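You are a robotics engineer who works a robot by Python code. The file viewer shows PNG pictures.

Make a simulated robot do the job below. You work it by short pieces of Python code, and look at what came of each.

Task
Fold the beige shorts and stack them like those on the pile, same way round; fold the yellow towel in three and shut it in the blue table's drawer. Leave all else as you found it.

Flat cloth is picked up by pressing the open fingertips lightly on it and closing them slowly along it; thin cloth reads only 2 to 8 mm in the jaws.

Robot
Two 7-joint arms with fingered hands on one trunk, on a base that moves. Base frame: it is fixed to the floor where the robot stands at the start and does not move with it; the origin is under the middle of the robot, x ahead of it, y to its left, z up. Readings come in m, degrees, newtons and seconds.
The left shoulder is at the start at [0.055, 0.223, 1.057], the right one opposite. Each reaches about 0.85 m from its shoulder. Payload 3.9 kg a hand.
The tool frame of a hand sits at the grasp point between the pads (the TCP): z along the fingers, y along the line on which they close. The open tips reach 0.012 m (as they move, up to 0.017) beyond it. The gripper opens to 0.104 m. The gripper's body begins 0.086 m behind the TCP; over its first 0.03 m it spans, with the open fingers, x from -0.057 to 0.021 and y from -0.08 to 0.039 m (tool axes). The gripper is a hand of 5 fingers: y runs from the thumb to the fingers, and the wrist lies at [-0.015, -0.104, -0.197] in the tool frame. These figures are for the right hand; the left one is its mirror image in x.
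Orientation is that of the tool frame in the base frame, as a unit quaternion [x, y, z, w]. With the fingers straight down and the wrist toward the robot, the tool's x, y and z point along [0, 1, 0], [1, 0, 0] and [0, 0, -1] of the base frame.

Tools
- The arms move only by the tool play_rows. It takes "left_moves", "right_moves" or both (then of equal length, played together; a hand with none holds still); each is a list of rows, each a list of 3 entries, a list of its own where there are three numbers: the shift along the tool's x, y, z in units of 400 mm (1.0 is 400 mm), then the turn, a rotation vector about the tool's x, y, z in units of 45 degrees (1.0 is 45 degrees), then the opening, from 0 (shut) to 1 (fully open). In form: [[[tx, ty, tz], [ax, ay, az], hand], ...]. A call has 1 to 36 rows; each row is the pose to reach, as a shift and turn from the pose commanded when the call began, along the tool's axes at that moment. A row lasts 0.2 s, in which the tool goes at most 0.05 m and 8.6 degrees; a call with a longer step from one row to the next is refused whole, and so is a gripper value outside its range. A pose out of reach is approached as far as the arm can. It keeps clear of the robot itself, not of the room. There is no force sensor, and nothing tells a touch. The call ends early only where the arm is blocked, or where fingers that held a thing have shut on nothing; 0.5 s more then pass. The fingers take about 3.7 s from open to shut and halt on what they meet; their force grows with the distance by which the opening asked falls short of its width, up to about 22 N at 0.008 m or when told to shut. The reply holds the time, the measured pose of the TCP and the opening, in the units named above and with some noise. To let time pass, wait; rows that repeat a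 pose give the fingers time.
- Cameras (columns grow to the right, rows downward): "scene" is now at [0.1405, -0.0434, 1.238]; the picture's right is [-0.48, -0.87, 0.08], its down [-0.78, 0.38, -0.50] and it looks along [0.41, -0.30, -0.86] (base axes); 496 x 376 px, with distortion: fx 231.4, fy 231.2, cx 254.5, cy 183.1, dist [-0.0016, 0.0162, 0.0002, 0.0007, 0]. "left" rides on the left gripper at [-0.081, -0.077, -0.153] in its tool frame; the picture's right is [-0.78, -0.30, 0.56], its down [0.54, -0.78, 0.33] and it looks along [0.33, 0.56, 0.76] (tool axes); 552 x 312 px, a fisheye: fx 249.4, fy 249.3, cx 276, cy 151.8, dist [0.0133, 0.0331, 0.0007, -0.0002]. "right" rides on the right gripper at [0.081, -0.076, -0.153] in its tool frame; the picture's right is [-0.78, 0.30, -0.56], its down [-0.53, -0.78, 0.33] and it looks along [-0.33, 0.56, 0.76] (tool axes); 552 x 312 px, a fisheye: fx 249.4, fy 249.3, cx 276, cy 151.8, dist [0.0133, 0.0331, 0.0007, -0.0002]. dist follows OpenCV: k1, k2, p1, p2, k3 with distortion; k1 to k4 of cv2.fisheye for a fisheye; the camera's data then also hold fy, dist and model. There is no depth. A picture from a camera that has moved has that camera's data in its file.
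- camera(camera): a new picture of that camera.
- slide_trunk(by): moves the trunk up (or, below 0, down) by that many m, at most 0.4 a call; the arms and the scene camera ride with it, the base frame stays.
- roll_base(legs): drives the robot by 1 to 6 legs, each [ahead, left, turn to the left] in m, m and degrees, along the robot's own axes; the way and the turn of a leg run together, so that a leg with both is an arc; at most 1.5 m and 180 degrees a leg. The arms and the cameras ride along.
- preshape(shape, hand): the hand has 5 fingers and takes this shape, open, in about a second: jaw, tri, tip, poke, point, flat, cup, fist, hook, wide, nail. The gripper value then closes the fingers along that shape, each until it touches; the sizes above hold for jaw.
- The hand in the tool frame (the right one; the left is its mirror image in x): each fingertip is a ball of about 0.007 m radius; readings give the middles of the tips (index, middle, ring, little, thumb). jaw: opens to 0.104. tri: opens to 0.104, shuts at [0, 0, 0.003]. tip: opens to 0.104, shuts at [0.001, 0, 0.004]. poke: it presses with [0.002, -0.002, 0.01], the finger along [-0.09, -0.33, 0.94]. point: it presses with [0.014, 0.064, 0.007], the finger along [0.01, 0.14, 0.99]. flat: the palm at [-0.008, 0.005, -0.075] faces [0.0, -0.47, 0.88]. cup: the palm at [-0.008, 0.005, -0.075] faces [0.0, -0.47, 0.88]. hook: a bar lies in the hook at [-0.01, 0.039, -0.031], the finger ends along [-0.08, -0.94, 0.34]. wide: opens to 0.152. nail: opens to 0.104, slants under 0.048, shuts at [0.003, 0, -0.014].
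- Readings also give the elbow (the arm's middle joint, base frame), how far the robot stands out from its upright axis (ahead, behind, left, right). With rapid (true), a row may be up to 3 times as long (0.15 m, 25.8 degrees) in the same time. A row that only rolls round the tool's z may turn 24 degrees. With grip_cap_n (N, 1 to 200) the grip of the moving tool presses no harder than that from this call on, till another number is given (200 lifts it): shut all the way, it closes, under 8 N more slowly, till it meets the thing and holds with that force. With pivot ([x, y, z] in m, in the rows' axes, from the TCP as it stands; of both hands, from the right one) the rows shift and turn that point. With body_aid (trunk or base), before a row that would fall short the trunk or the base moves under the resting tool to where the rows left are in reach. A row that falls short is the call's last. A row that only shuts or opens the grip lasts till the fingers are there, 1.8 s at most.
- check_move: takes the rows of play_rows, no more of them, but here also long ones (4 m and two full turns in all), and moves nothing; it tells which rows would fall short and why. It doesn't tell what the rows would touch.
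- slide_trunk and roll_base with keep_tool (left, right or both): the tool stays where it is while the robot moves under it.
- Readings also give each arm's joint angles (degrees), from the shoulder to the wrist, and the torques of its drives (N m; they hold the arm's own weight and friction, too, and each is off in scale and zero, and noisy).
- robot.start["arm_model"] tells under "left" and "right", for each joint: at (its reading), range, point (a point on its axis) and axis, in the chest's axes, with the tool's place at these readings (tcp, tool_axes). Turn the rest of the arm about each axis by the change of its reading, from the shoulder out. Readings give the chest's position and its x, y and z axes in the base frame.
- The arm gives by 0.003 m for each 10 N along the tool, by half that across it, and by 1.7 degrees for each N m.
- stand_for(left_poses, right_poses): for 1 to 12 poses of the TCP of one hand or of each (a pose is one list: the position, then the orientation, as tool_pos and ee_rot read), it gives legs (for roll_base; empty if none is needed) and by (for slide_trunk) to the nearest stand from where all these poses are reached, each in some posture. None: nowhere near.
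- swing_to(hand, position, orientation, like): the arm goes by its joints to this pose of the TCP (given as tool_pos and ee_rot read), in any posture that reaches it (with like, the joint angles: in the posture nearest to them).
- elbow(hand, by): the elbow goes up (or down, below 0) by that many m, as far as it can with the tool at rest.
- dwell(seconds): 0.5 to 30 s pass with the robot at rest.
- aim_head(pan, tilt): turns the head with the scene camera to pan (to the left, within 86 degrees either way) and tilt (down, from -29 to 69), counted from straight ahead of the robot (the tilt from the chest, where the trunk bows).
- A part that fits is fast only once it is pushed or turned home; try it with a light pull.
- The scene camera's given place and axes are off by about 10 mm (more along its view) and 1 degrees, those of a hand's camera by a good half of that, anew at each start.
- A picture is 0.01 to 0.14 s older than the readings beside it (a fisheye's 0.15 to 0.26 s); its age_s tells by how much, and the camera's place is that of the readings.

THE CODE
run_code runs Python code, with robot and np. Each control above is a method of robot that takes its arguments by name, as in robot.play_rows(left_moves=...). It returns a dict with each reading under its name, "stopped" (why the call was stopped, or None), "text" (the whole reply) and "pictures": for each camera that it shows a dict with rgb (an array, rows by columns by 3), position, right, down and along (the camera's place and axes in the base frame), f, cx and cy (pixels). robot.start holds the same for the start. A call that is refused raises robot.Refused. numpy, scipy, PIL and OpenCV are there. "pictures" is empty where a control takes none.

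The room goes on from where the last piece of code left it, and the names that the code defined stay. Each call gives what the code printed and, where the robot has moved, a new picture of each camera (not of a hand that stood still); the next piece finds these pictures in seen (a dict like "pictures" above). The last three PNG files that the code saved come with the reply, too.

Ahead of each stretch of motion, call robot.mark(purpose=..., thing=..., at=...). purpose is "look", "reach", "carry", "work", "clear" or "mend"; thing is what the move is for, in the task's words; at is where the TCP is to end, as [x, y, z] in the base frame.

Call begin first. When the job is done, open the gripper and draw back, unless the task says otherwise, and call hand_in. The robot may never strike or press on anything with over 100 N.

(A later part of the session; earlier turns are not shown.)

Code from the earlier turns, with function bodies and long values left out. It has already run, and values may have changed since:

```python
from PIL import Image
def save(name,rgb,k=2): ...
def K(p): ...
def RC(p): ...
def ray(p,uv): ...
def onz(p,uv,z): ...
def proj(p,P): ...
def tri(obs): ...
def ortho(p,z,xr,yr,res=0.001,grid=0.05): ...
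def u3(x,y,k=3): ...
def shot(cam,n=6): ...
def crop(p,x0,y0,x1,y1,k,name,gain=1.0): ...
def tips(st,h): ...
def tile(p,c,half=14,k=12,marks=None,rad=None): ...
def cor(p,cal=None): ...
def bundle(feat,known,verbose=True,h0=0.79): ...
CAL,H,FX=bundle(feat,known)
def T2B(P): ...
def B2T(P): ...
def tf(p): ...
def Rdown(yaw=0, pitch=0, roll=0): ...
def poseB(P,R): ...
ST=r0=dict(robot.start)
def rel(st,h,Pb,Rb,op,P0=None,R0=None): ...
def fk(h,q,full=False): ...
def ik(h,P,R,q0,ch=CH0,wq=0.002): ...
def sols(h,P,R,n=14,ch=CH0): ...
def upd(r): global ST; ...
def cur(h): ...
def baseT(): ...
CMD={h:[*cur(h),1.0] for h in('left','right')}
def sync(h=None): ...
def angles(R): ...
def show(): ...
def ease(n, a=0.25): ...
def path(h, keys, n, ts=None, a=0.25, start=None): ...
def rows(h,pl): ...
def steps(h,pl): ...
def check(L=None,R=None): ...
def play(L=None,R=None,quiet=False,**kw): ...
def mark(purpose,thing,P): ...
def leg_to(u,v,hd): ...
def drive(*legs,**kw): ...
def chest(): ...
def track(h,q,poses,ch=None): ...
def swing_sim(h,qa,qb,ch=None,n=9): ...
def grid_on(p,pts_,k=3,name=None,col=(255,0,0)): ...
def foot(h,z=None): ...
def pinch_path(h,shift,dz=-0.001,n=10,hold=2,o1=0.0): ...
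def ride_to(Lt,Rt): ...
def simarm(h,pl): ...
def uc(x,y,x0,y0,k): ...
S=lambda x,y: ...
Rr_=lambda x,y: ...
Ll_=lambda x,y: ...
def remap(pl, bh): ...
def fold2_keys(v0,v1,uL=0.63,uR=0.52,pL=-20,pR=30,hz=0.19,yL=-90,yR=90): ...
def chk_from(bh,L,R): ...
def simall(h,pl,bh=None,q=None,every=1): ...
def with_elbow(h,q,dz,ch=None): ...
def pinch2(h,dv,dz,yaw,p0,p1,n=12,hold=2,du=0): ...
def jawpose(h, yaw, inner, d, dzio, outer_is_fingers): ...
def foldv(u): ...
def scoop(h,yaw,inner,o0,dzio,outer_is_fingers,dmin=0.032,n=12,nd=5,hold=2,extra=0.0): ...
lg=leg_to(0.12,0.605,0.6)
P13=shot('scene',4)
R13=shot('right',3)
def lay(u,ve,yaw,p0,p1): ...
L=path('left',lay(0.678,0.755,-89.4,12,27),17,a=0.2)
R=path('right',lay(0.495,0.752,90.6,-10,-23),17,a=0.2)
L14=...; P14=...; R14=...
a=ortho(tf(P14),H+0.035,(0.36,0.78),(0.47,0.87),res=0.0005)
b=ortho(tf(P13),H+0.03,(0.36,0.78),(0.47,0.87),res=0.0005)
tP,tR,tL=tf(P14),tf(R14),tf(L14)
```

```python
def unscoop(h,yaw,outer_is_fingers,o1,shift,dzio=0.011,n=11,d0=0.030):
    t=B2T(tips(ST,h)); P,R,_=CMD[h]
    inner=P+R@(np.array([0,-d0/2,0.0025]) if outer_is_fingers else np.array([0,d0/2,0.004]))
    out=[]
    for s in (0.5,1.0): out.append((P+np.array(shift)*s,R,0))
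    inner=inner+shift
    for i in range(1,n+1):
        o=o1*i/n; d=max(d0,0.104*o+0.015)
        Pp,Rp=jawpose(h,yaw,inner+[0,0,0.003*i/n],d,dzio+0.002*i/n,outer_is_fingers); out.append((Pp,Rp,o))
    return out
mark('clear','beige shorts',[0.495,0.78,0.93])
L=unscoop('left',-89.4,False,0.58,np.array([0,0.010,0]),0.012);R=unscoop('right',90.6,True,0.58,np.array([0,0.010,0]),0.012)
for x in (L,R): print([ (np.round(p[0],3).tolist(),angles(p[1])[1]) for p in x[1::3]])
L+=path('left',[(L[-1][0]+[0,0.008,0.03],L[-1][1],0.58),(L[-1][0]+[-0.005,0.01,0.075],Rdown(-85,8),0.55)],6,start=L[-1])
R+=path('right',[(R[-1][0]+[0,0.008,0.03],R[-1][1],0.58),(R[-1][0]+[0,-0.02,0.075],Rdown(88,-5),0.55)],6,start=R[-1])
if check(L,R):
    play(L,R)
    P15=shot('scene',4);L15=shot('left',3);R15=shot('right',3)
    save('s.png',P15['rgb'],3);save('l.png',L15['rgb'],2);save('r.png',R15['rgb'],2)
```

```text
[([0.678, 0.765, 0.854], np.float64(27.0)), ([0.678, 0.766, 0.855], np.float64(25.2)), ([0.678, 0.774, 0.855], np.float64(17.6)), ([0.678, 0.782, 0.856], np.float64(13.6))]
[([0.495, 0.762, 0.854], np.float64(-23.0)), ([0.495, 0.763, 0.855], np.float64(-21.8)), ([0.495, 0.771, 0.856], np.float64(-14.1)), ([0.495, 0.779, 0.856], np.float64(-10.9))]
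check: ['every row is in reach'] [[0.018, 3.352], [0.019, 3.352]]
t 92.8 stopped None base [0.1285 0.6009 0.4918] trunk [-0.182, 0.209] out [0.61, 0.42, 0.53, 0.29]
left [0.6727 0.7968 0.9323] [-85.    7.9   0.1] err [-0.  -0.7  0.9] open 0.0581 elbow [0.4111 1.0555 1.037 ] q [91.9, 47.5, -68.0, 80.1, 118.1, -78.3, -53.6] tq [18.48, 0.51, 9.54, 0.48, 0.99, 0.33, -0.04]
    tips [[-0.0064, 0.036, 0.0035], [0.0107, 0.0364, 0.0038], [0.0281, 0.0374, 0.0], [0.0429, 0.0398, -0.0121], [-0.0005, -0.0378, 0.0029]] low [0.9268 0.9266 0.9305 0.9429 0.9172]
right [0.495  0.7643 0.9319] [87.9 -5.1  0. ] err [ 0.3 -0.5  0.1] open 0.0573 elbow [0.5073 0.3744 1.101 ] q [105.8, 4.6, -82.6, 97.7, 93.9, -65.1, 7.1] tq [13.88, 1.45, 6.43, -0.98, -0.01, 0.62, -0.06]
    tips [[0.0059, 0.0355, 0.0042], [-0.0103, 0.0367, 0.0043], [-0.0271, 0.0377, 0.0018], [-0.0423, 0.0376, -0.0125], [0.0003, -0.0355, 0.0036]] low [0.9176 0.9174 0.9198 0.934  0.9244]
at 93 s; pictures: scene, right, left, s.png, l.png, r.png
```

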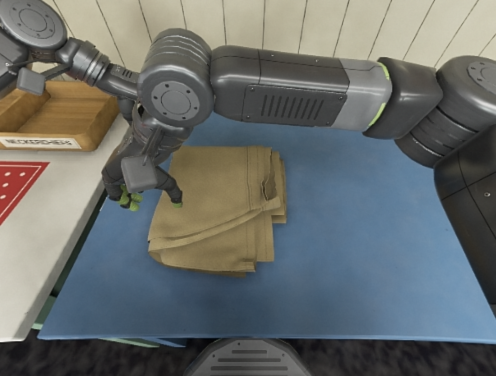

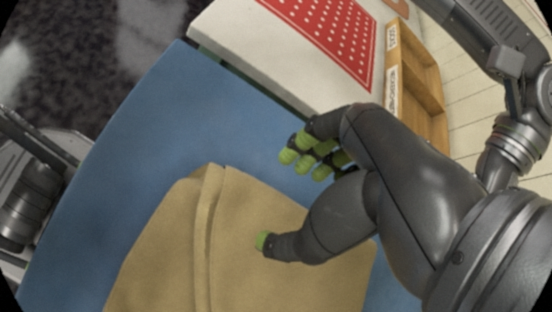

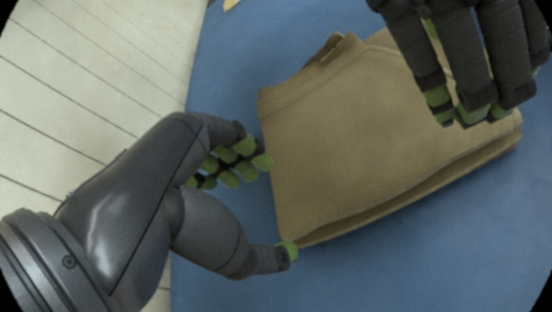

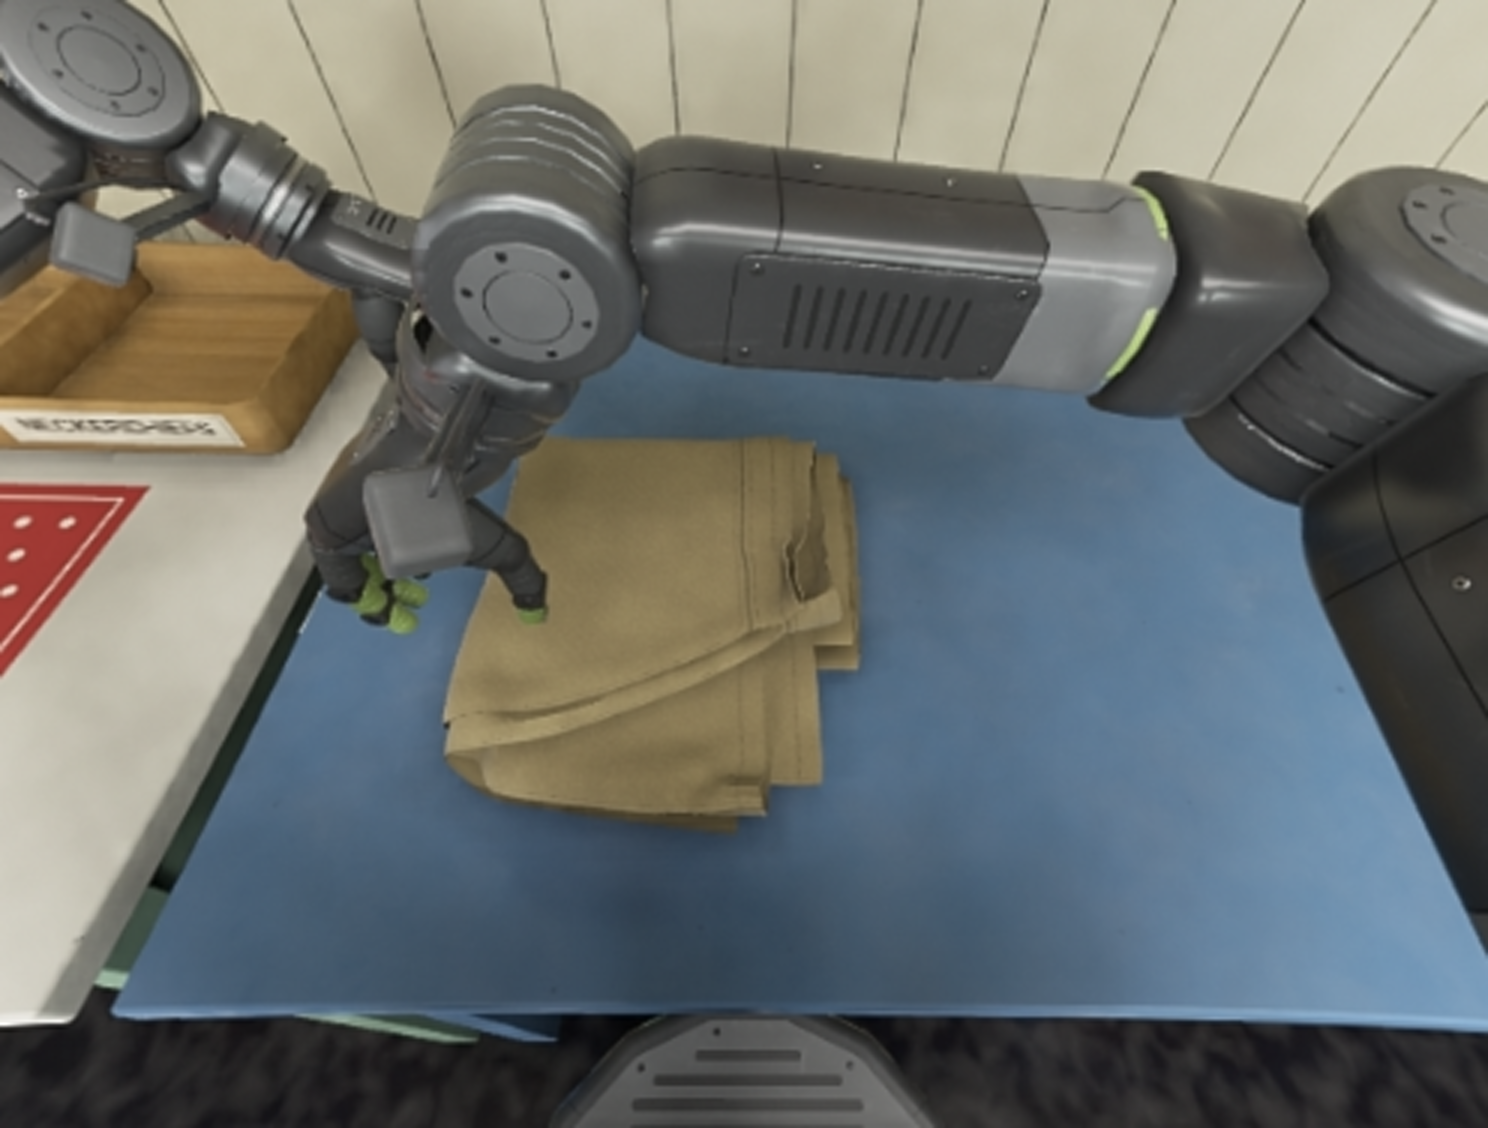

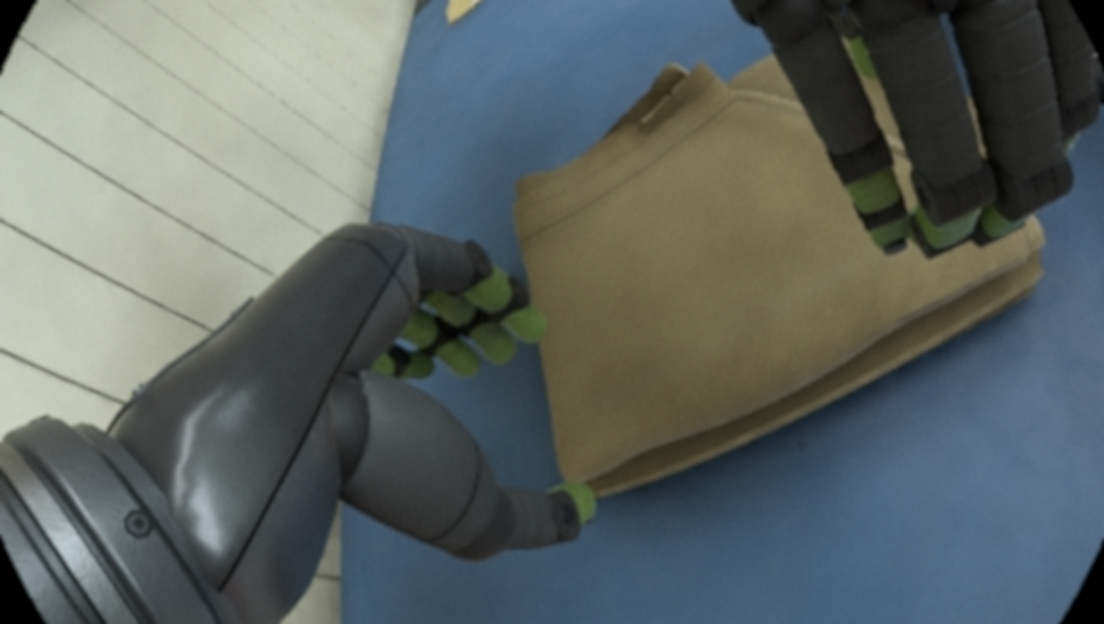

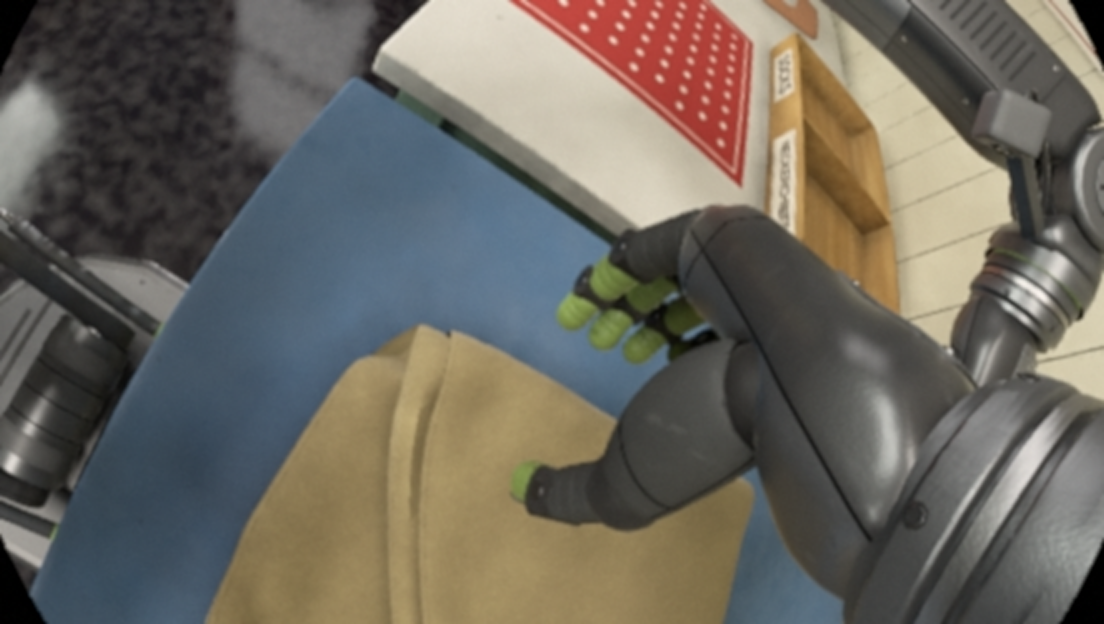

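```python
P15=shot('scene',8);L15=shot('left',8);R15=shot('right',6)
a=ortho(tf(P15),H+0.045,(0.36,0.78),(0.47,0.87),res=0.0005);b=ortho(tf(P13),H+0.03,(0.36,0.78),(0.47,0.87),res=0.0005)
Image.fromarray(np.hstack([a,b])).save('o1.png')
tP,tR,tL=tf(P15),tf(R15),tf(L15)
print('fold near (outer)',tri([(tP,u3(444,722)),(tR,u3(452,331,2))]))
print('waist top near',tri([(tP,u3(803,620)),(tL,u3(703,64,2))]))
print('waist low near',tri([(tP,u3(842,622)),(tL,u3(674,63,2))]))
print('waist far',tri([(tP,u3(815,441)),(tL,u3(518,181,2))]))
print('band line near',tri([(tP,u3(752,626)),(tL,u3(730,92,2))]))
print('band line far',tri([(tP,u3(743,440)),(tL,u3(520,243,2))]))
crop(L15,240,10,420,140,8,'l.png',1.6)
```

```text
fold near (outer) (array([0.4569, 0.7891, 0.8674]), [0.0004117344158722034, 0.0004117344158721295])
waist top near (array([0.5363, 0.5715, 0.8671]), [0.0038982767540891926, 0.0038982767540892767])
waist low near (array([0.5473, 0.5417, 0.8581]), [0.009631098018361007, 0.009631098018360925])
waist far (array([0.7073, 0.5581, 0.8654]), [0.00040430116512310126, 0.00040430116512335263])
band line near (array([0.5344, 0.6058, 0.8601]), [0.003009916454000605, 0.003009916454000505])
band line far (array([0.7177, 0.6172, 0.8572]), [0.0017644364984763226, 0.0017644364984762552])
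at 93 s; pictures: o1.png, l.png
```

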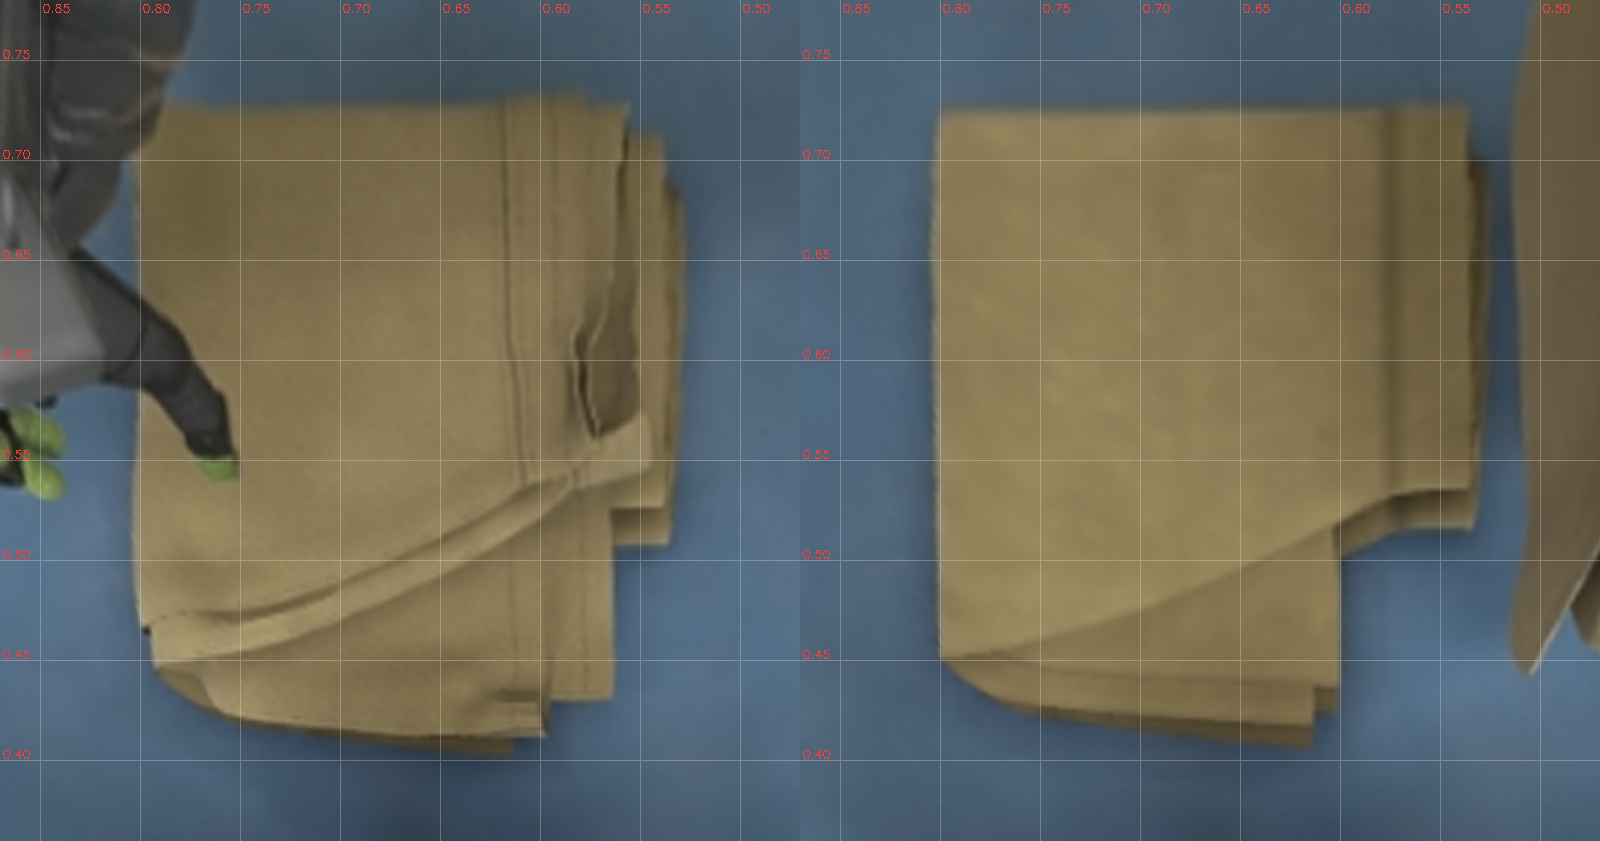

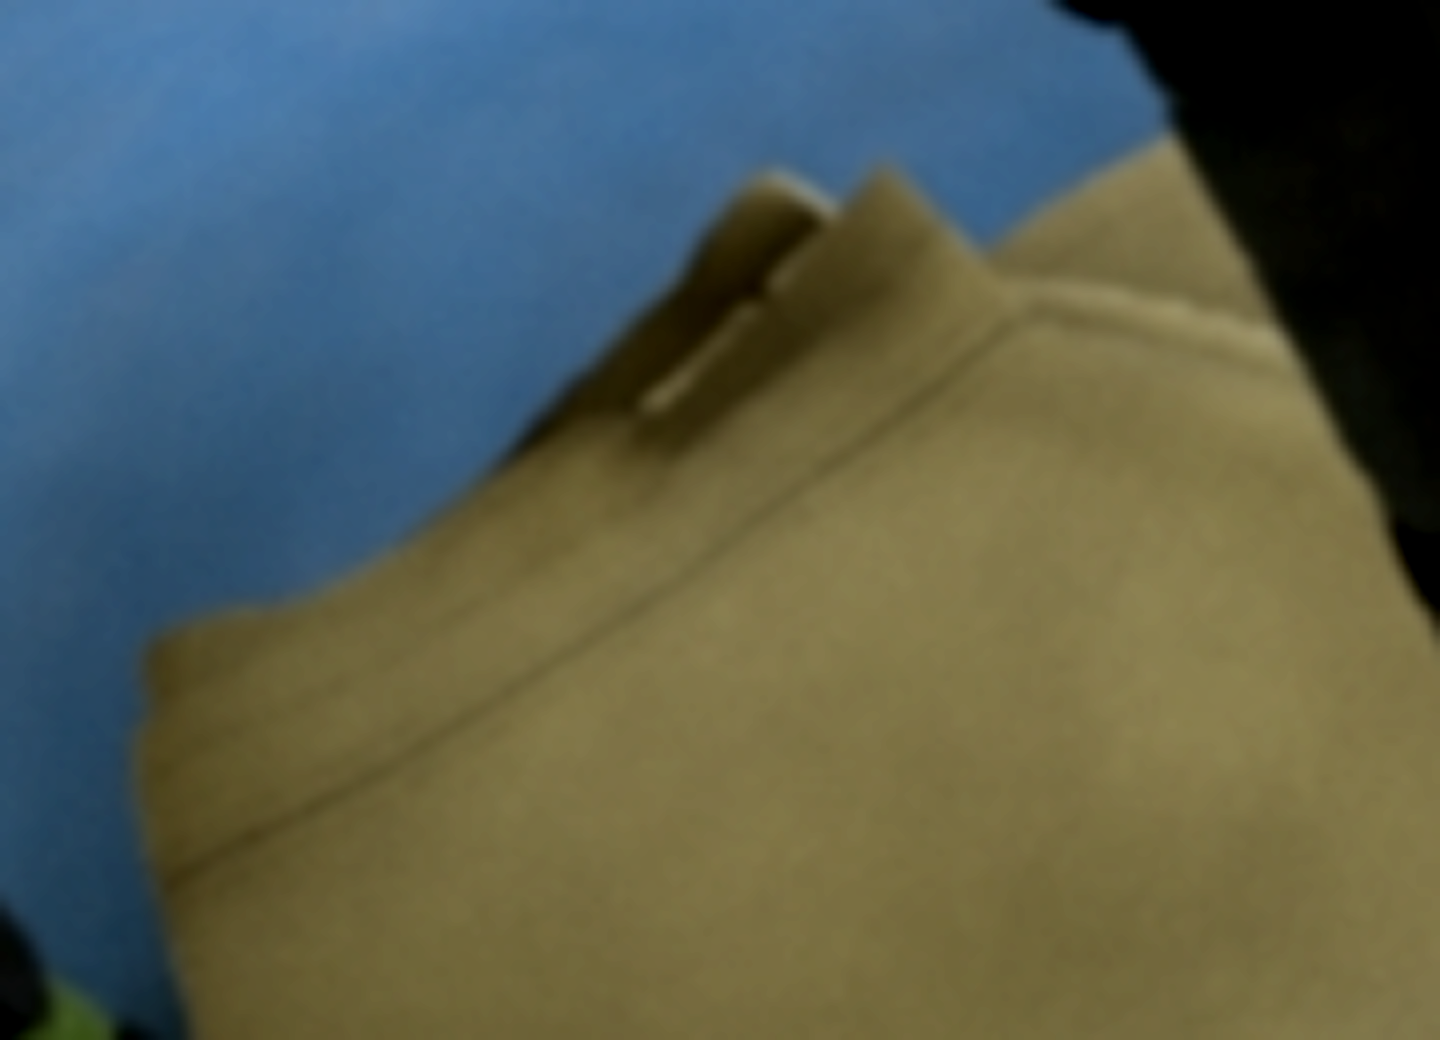

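```python
b=baseT()
mark('reach','yellow towel',[0.80,-0.494,0.92])
L=path('left',[([0.72,0.785,0.94],Rdown(-55,5),0.5),([b[0]+0.68,b[1]+0.125,0.925],Rdown(0,0),0.42)],15,ts=[0.4,1])
R=path('right',[([0.60,0.60,0.94],Rdown(50,-3),0.5),([b[0]+0.68,b[1]-0.125,0.925],Rdown(0,0),0.42)],15,ts=[0.45,1])
simall('left',L,every=7);simall('right',R,every=7)
if check(L,R):
    play(L,R,quiet=True)
    P16=shot('scene',6); save('a.png',P16['rgb'],3)
    lg=leg_to(0.085,-0.373,0); print(lg)
    drive(lg)
    P17=shot('scene',8);L17=shot('left',6);R17=shot('right',6)
    Image.fromarray(ortho(tf(P17),H+0.004,(0.28,0.98),(-0.72,-0.05),res=0.0006)).save('o1.png')
```

```text
left 0 [ 92.  47. -68.  80. 117. -77. -52.] m 38 0.0 elbow [0.41 1.06 1.04]
   left 7 [ 99.  44. -77.  86.  90. -62.  -1.] m 53 0.0 elbow [0.43 1.05 1.06]
   left 14 [104.  24. -86.  71.  65. -72.  50.] m 43 0.0 elbow [0.48 0.95 1.08]
   right 0 [106.   7. -83.  99.  93. -65.   9.] m 30 0.0 elbow [0.51 0.37 1.1 ]
   right 7 [108.  34. -86. 107.  81. -67.  35.] m 37 0.0 elbow [0.46 0.22 1.1 ]
   right 14 [107.  27. -91.  73.  68. -69.  51.] m 46 0.0 elbow [0.48 0.26 1.1 ]
check: ['every row is in reach'] [[0.016, 7.487], [0.037, 7.409]]
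[-0.04763420801851314, -0.9737142080969352, -0.4918476999359296]
t 102.0 stopped None base [ 0.0849 -0.3694  0.4918] trunk [-0.182, 0.21] out [0.75, 0.42, 0.41, 0.42]
left [ 0.7665 -0.2482  0.9251] [-0.3  0.   0.2] err [0. 0. 0.] open 0.0434 elbow [ 0.44   -0.0236  1.092 ] q [105.2, 25.0, -88.1, 72.3, 66.0, -71.0, 50.3] tq [22.77, 0.62, 8.79, -0.55, -0.63, 0.31, 0.01]
    tips [[-0.0062, 0.0285, 0.0049], [0.0113, 0.0286, 0.0042], [0.0278, 0.0291, 0.0005], [0.0415, 0.0325, -0.0119], [0.0001, -0.03, 0.0025]] low [0.9132 0.9139 0.9177 0.9301 0.9156]
right [ 0.7661 -0.4985  0.9254] [-0.  -0.1  0.2] err [0. 0. 0.] open 0.0442 elbow [ 0.4374 -0.7189  1.1   ] q [107.0, 26.6, -91.0, 73.1, 68.0, -69.6, 51.0] tq [17.62, 0.22, 5.75, -0.13, -0.54, 0.46, -0.01]
    tips [[0.0064, 0.0287, 0.0039], [-0.0108, 0.0291, 0.004], [-0.0285, 0.0295, 0.0002], [-0.043, 0.0321, -0.0128], [0.0, -0.0302, 0.0036]] low [0.9144 0.9143 0.918  0.931  0.9149]
at 102 s; pictures: scene, right, left, a.png, o1.png
```

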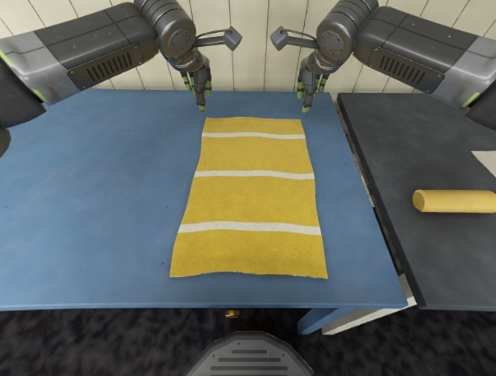

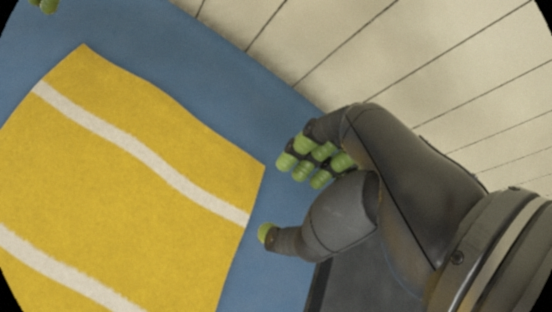

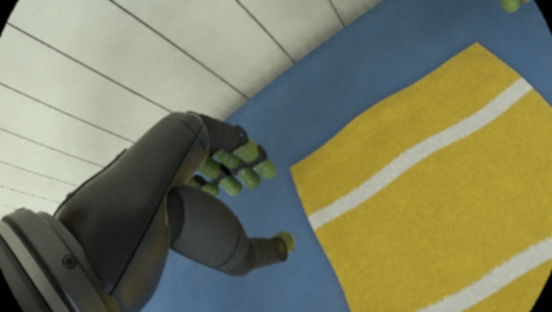

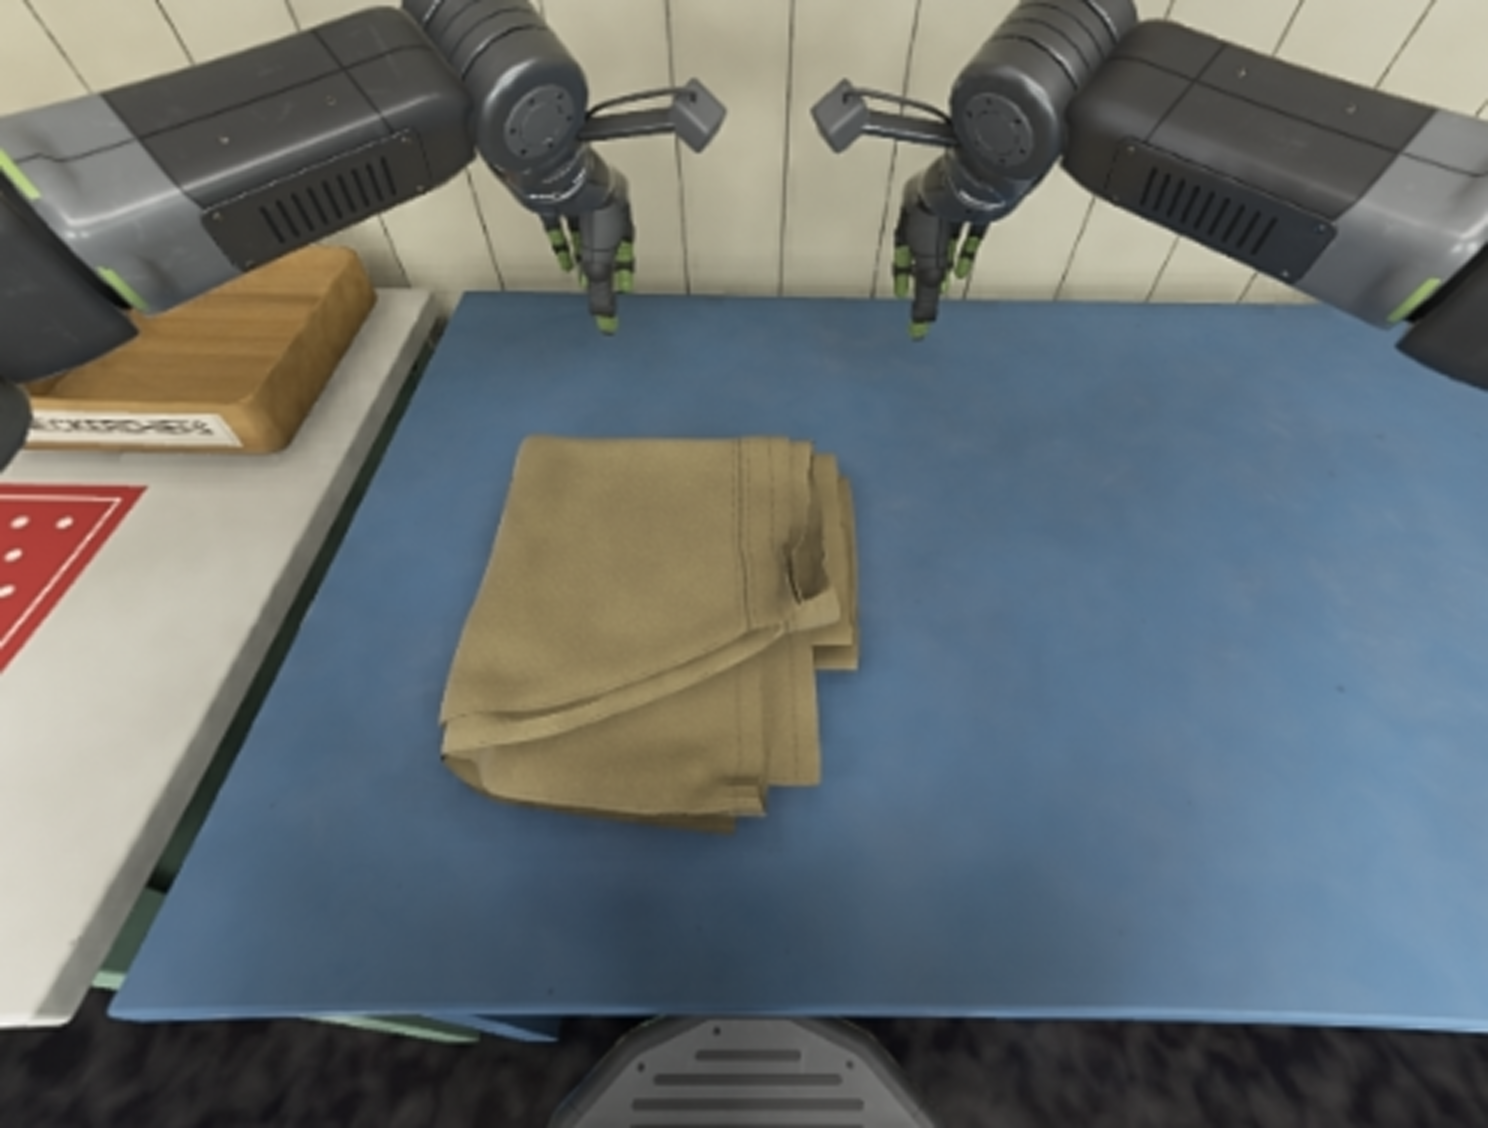

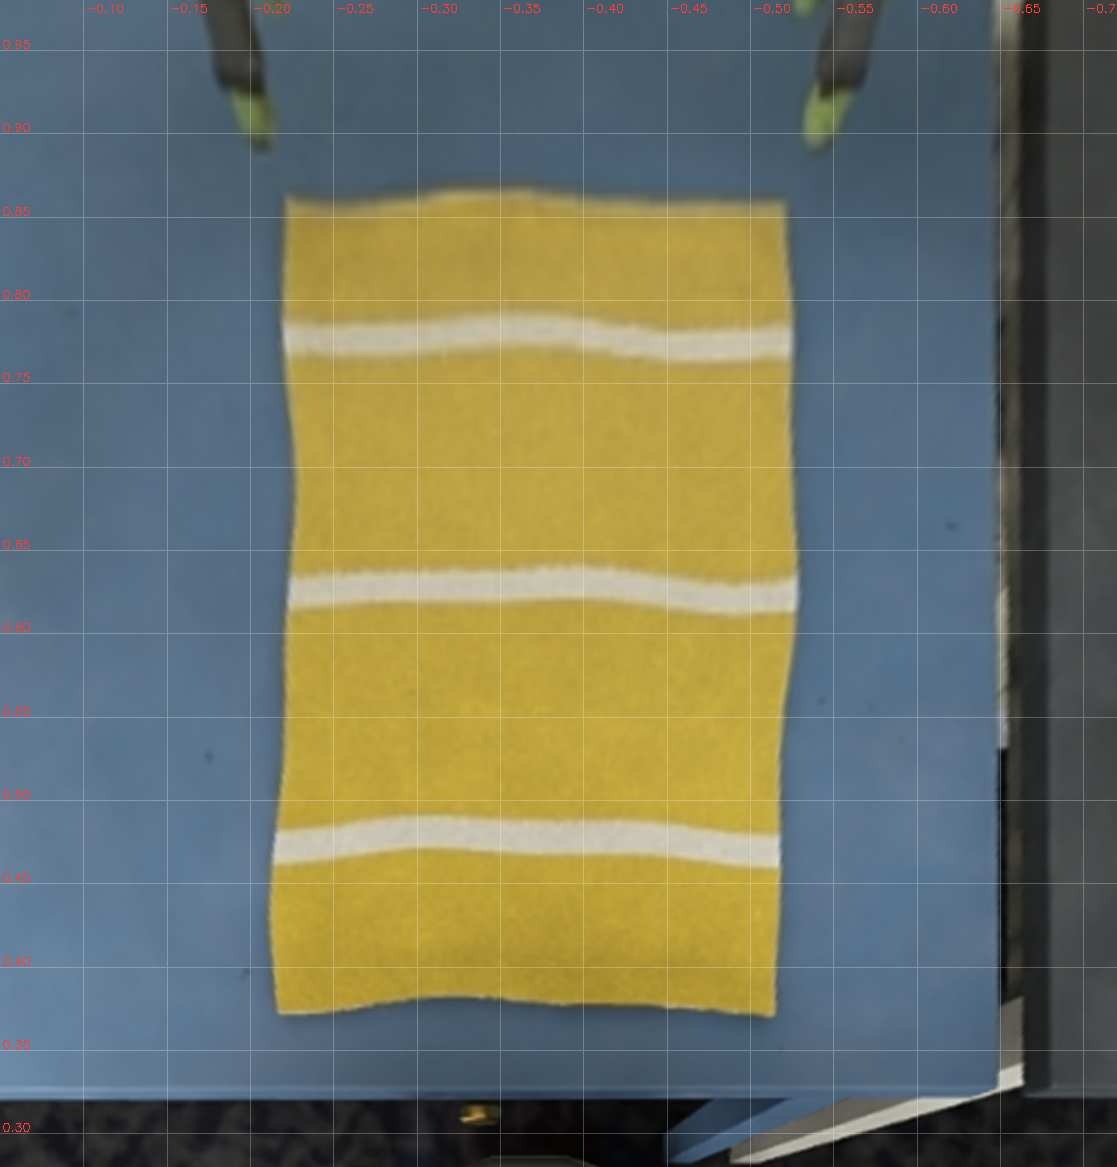

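```python
a=ortho(tf(L17),H+0.003,(0.7,0.92),(-0.58,-0.17),res=0.0005); b=ortho(tf(R17),H+0.003,(0.7,0.92),(-0.58,-0.17),res=0.0005)
Image.fromarray(np.vstack([a,b])).save('o2.png')
print(tri([(tf(L17),[290,168]),(tf(R17),[83.5,43]),(tf(P17),[205.5,118])]))
print(tri([(tf(L17),[476,42]),(tf(R17),[265.5,166]),(tf(P17),[301,119.5])]))
```

```text
(array([ 0.8603, -0.222 ,  0.7992]), [0.0018819839350740755, 0.0003200573677246697, 0.002184924080689506])
(array([ 0.855 , -0.5241,  0.8045]), [0.0006783873592269631, 0.0003889281196519224, 0.00029567294719302727])
at 102 s; pictures: o2.png
```

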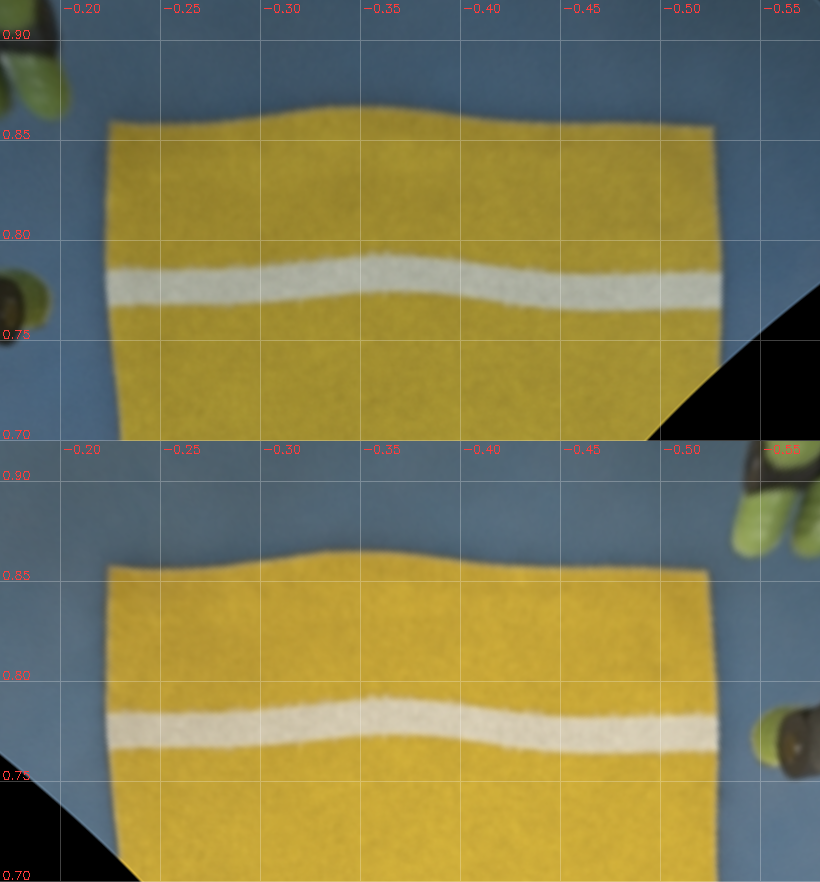

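```python
def pinch3(start,shift,dz=-0.0008,n=10,hold=2):
    P,R,o=start; out=[]
    for i in range(1,n+2):
        s=min(1,i/n); so=min(1,max(0,(i-1)/n))
        out.append((np.array(P)+R[:,1]*shift*s+np.array([0,0,dz*min(1,i/2)]),R,o*(1-so)))
    return out+[out[-1]]*hold
mark('reach','yellow towel',[0.833,-0.492,0.811])
L=path('left',[([0.822,-0.255,0.865],Rdown(),0.42),([0.833,-0.256,0.83],Rdown(),0.42),([0.833,-0.256,0.811],Rdown(0,0.5),0.42)],10,ts=[0.5,0.76,1])
R=path('right',[([0.822,-0.493,0.865],Rdown(),0.42),([0.833,-0.492,0.83],Rdown(),0.42),([0.833,-0.492,0.8105],Rdown(),0.42)],10,ts=[0.5,0.76,1])
if check(L,R):
    play(L,R)
    mark('work','yellow towel',[0.585,-0.49,0.825])
    play(pinch3(CMD['left'],-0.023),pinch3(CMD['right'],-0.023))
    L18=shot('left',4);R18=shot('right',4);P18=shot('scene',4)
    crop(L18,180,60,552,312,3,'l.png',1.3);crop(R18,0,60,372,312,3,'r.png',1.3)
    Image.fromarray(ortho(tf(P18),H+0.004,(0.33,0.93),(-0.62,-0.12),res=0.0006)).save('o1.png')
```

```text
check: ['every row is in reach'] [[0.021, 0.22], [0.021, 0.056]]
t 104.4 stopped None base [ 0.0849 -0.369   0.4918] trunk [-0.182, 0.21] out [0.82, 0.42, 0.34, 0.35]
left [ 0.8327 -0.2549  0.8139] [ 0.1  0.3 -0. ] err [-0.3  1.1  2.9] open 0.0434 elbow [ 0.4597 -0.0939  1.03  ] q [93.8, 12.2, -87.9, 45.1, 62.4, -56.6, 40.4] tq [21.13, -0.54, 5.43, -0.12, -0.17, 0.15, -0.05]
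    tips [[-0.0062, 0.0285, 0.0049], [0.0113, 0.0286, 0.0042], [0.0278, 0.0291, 0.0005], [0.0415, 0.0325, -0.0119], [0.0003, -0.0286, 0.0031]] low [0.8022 0.8029 0.8065 0.819  0.8036]
right [ 0.8328 -0.4903  0.8137] [-0.  -0.1  0.1] err [-0.2  1.7  3.2] open 0.0438 elbow [ 0.4604 -0.6503  1.039 ] q [95.7, 14.1, -92.8, 46.2, 67.0, -54.8, 40.7] tq [16.63, 0.02, 3.59, -0.21, -0.17, 0.33, -0.12]
    tips [[0.0064, 0.0287, 0.0039], [-0.0108, 0.0291, 0.004], [-0.0285, 0.0295, 0.0002], [-0.043, 0.0321, -0.0128], [0.0, -0.0302, 0.0036]] low [0.8028 0.8026 0.8064 0.8194 0.8031]
t 107.9 stopped None base [ 0.0849 -0.369   0.4918] trunk [-0.182, 0.21] out [0.78, 0.42, 0.37, 0.38]
left [ 0.8102 -0.2541  0.8127] [ 0.1  0.5 -0.1] err [0.2 1.9 2.7] open 0.0062 elbow [ 0.4538 -0.0658  1.034 ] q [94.7, 17.3, -91.0, 56.2, 60.9, -57.9, 47.8] tq [20.47, -0.05, 5.78, -0.12, -0.25, -0.15, -0.04]
    tips [[-0.0069, 0.0133, 0.0048], [0.0106, 0.0095, 0.0043], [0.0278, 0.0054, 0.0011], [0.0422, 0.0067, -0.0129], [-0.0032, -0.0028, 0.0003]] low [0.801  0.8015 0.8046 0.8186 0.8054]
right [ 0.8102 -0.4894  0.8125] [0.1 0.1 0.2] err [0.2 2.6 2.8] open 0.0067 elbow [ 0.4544 -0.6766  1.04  ] q [96.0, 18.9, -93.6, 57.0, 63.5, -56.7, 47.7] tq [16.08, 0.86, 3.34, -0.76, -0.31, -0.1, -0.18]
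    tips [[0.0061, 0.0144, 0.0044], [-0.012, 0.0105, 0.0044], [-0.0279, 0.0062, 0.0001], [-0.0412, 0.0082, -0.0125], [0.0027, -0.0021, 0.0001]] low [0.8012 0.8011 0.8053 0.8178 0.8054]
at 108 s; pictures: scene, right, left, l.png, r.png, o1.png
```

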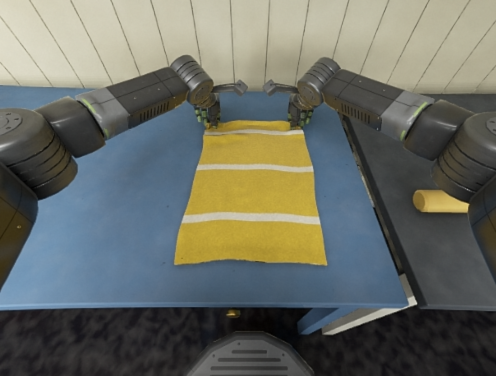

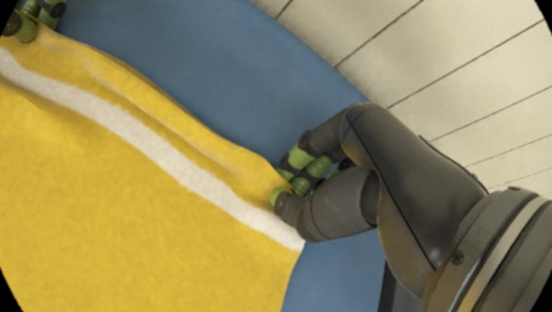

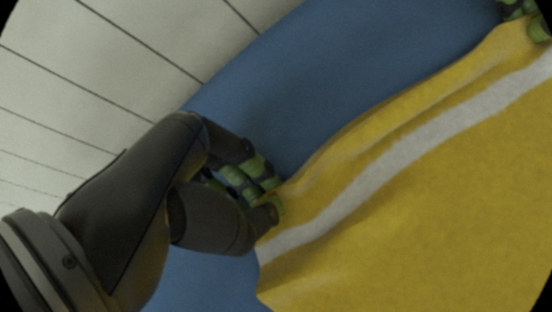

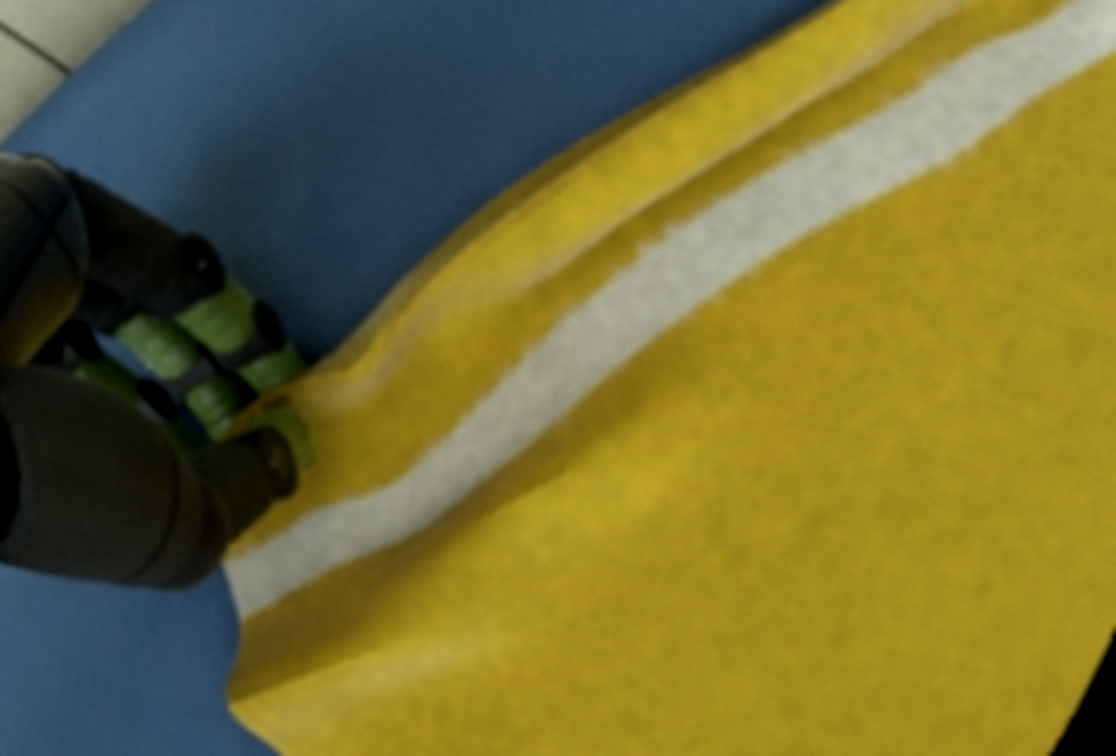

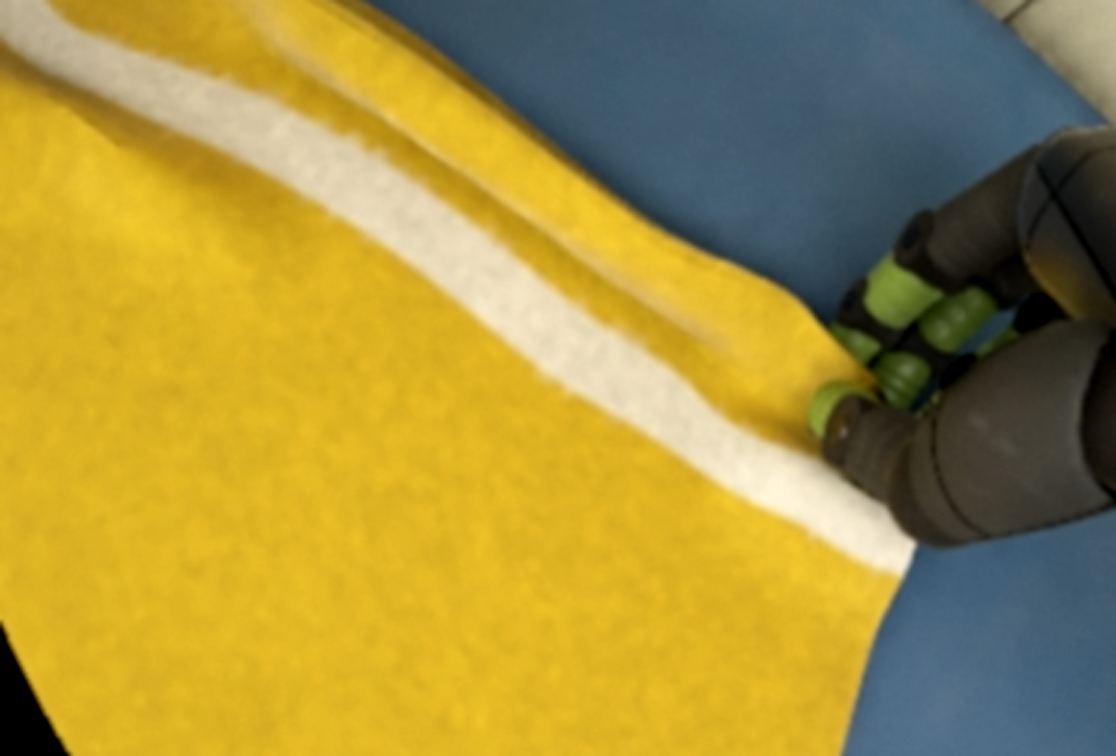

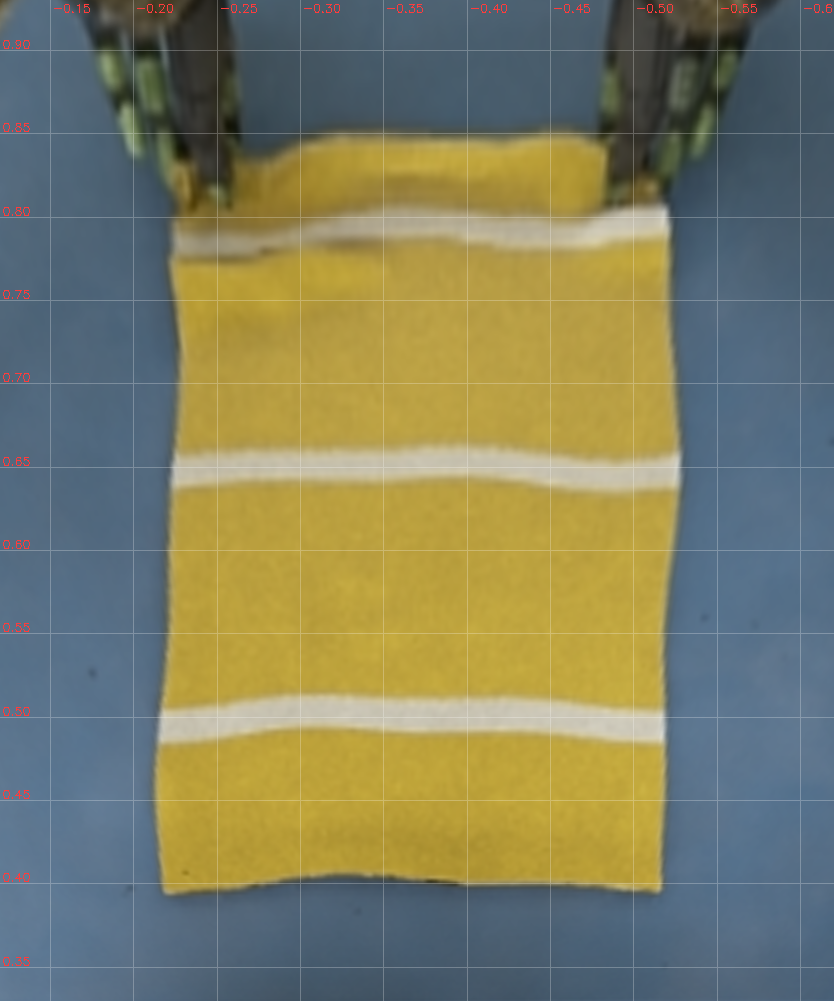

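```python
def arc(v0,v1,pts):
    n=len(pts); return [([u,v0+(v1-v0)*(i+1)/n,z],Rdown(0,p),0) for i,(u,z,p) in enumerate(pts)]
pts=[(0.803,0.85,2),(0.76,0.893,8),(0.70,0.899,15),(0.645,0.868,24),(0.613,0.825,31)]
L=path('left',arc(-0.255,-0.252,pts),17,a=0.2);R=path('right',arc(-0.492,-0.491,pts),17,a=0.2)
simall('left',L,every=30);simall('right',R,every=30)
if check(L,R):
    play(L,R)
    L19=shot('left',4);R19=shot('right',4);P19=shot('scene',4)
    save('l.png',L19['rgb'],2);save('r.png',R19['rgb'],2)
    Image.fromarray(ortho(tf(P19),H+0.008,(0.33,0.83),(-0.62,-0.12),res=0.0006)).save('o1.png')
```

```text
left 0 [ 95.  17. -91.  56.  61. -58.  48.] m 40 0.0 elbow [ 0.46 -0.07  1.03]
   left 16 [  87.   41. -101.  126.    2.  -84.   98.] m 18 0.0 elbow [0.39 0.06 1.  ]
   right 0 [ 96.  19. -94.  57.  64. -57.  47.] m 42 0.0 elbow [ 0.46 -0.68  1.04]
   right 16 [  88.   43. -103.  127.    2.  -83.  100.] m 17 0.0 elbow [ 0.39 -0.8   1.01]
check: ['every row is in reach'] [[0.022, 2.558], [0.022, 2.57]]
t 111.9 stopped None base [ 0.0849 -0.369   0.4918] trunk [-0.182, 0.21] out [0.56, 0.42, 0.5, 0.5]
left [ 0.6128 -0.2504  0.8252] [ 0.1 31.3 -0.2] err [-0.2  1.6  0.2] open 0.0045 elbow [0.3885 0.0601 1.004 ] q [88.2, 41.7, -102.8, 126.8, 2.1, -83.7, 99.4] tq [15.44, 0.52, 8.18, 1.06, -1.12, -0.26, -0.04]
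    tips [[-0.0069, 0.0133, 0.0048], [0.0113, 0.011, 0.0044], [0.028, 0.0047, 0.0007], [0.0433, 0.0057, -0.0123], [-0.0039, -0.0019, 0.0003]] low [0.821  0.8201 0.82   0.8315 0.817 ]
right [ 0.6128 -0.4893  0.8259] [-0.1 31.2 -0.1] err [-0.2  1.7  0.9] open 0.0024 elbow [ 0.3896 -0.7971  1.013 ] q [90.1, 42.5, -105.0, 127.4, 2.5, -83.8, 100.8] tq [11.41, 0.85, 5.0, 1.02, -1.11, -0.29, -0.06]
    tips [[0.0093, 0.0126, 0.0055], [-0.0108, 0.0094, 0.0041], [-0.0279, 0.0029, -0.0005], [-0.0418, 0.0043, -0.012], [0.0053, -0.0018, 0.0]] low [0.8207 0.8203 0.8209 0.8314 0.818 ]
at 112 s; pictures: scene, right, left, l.png, r.png, o1.png
```

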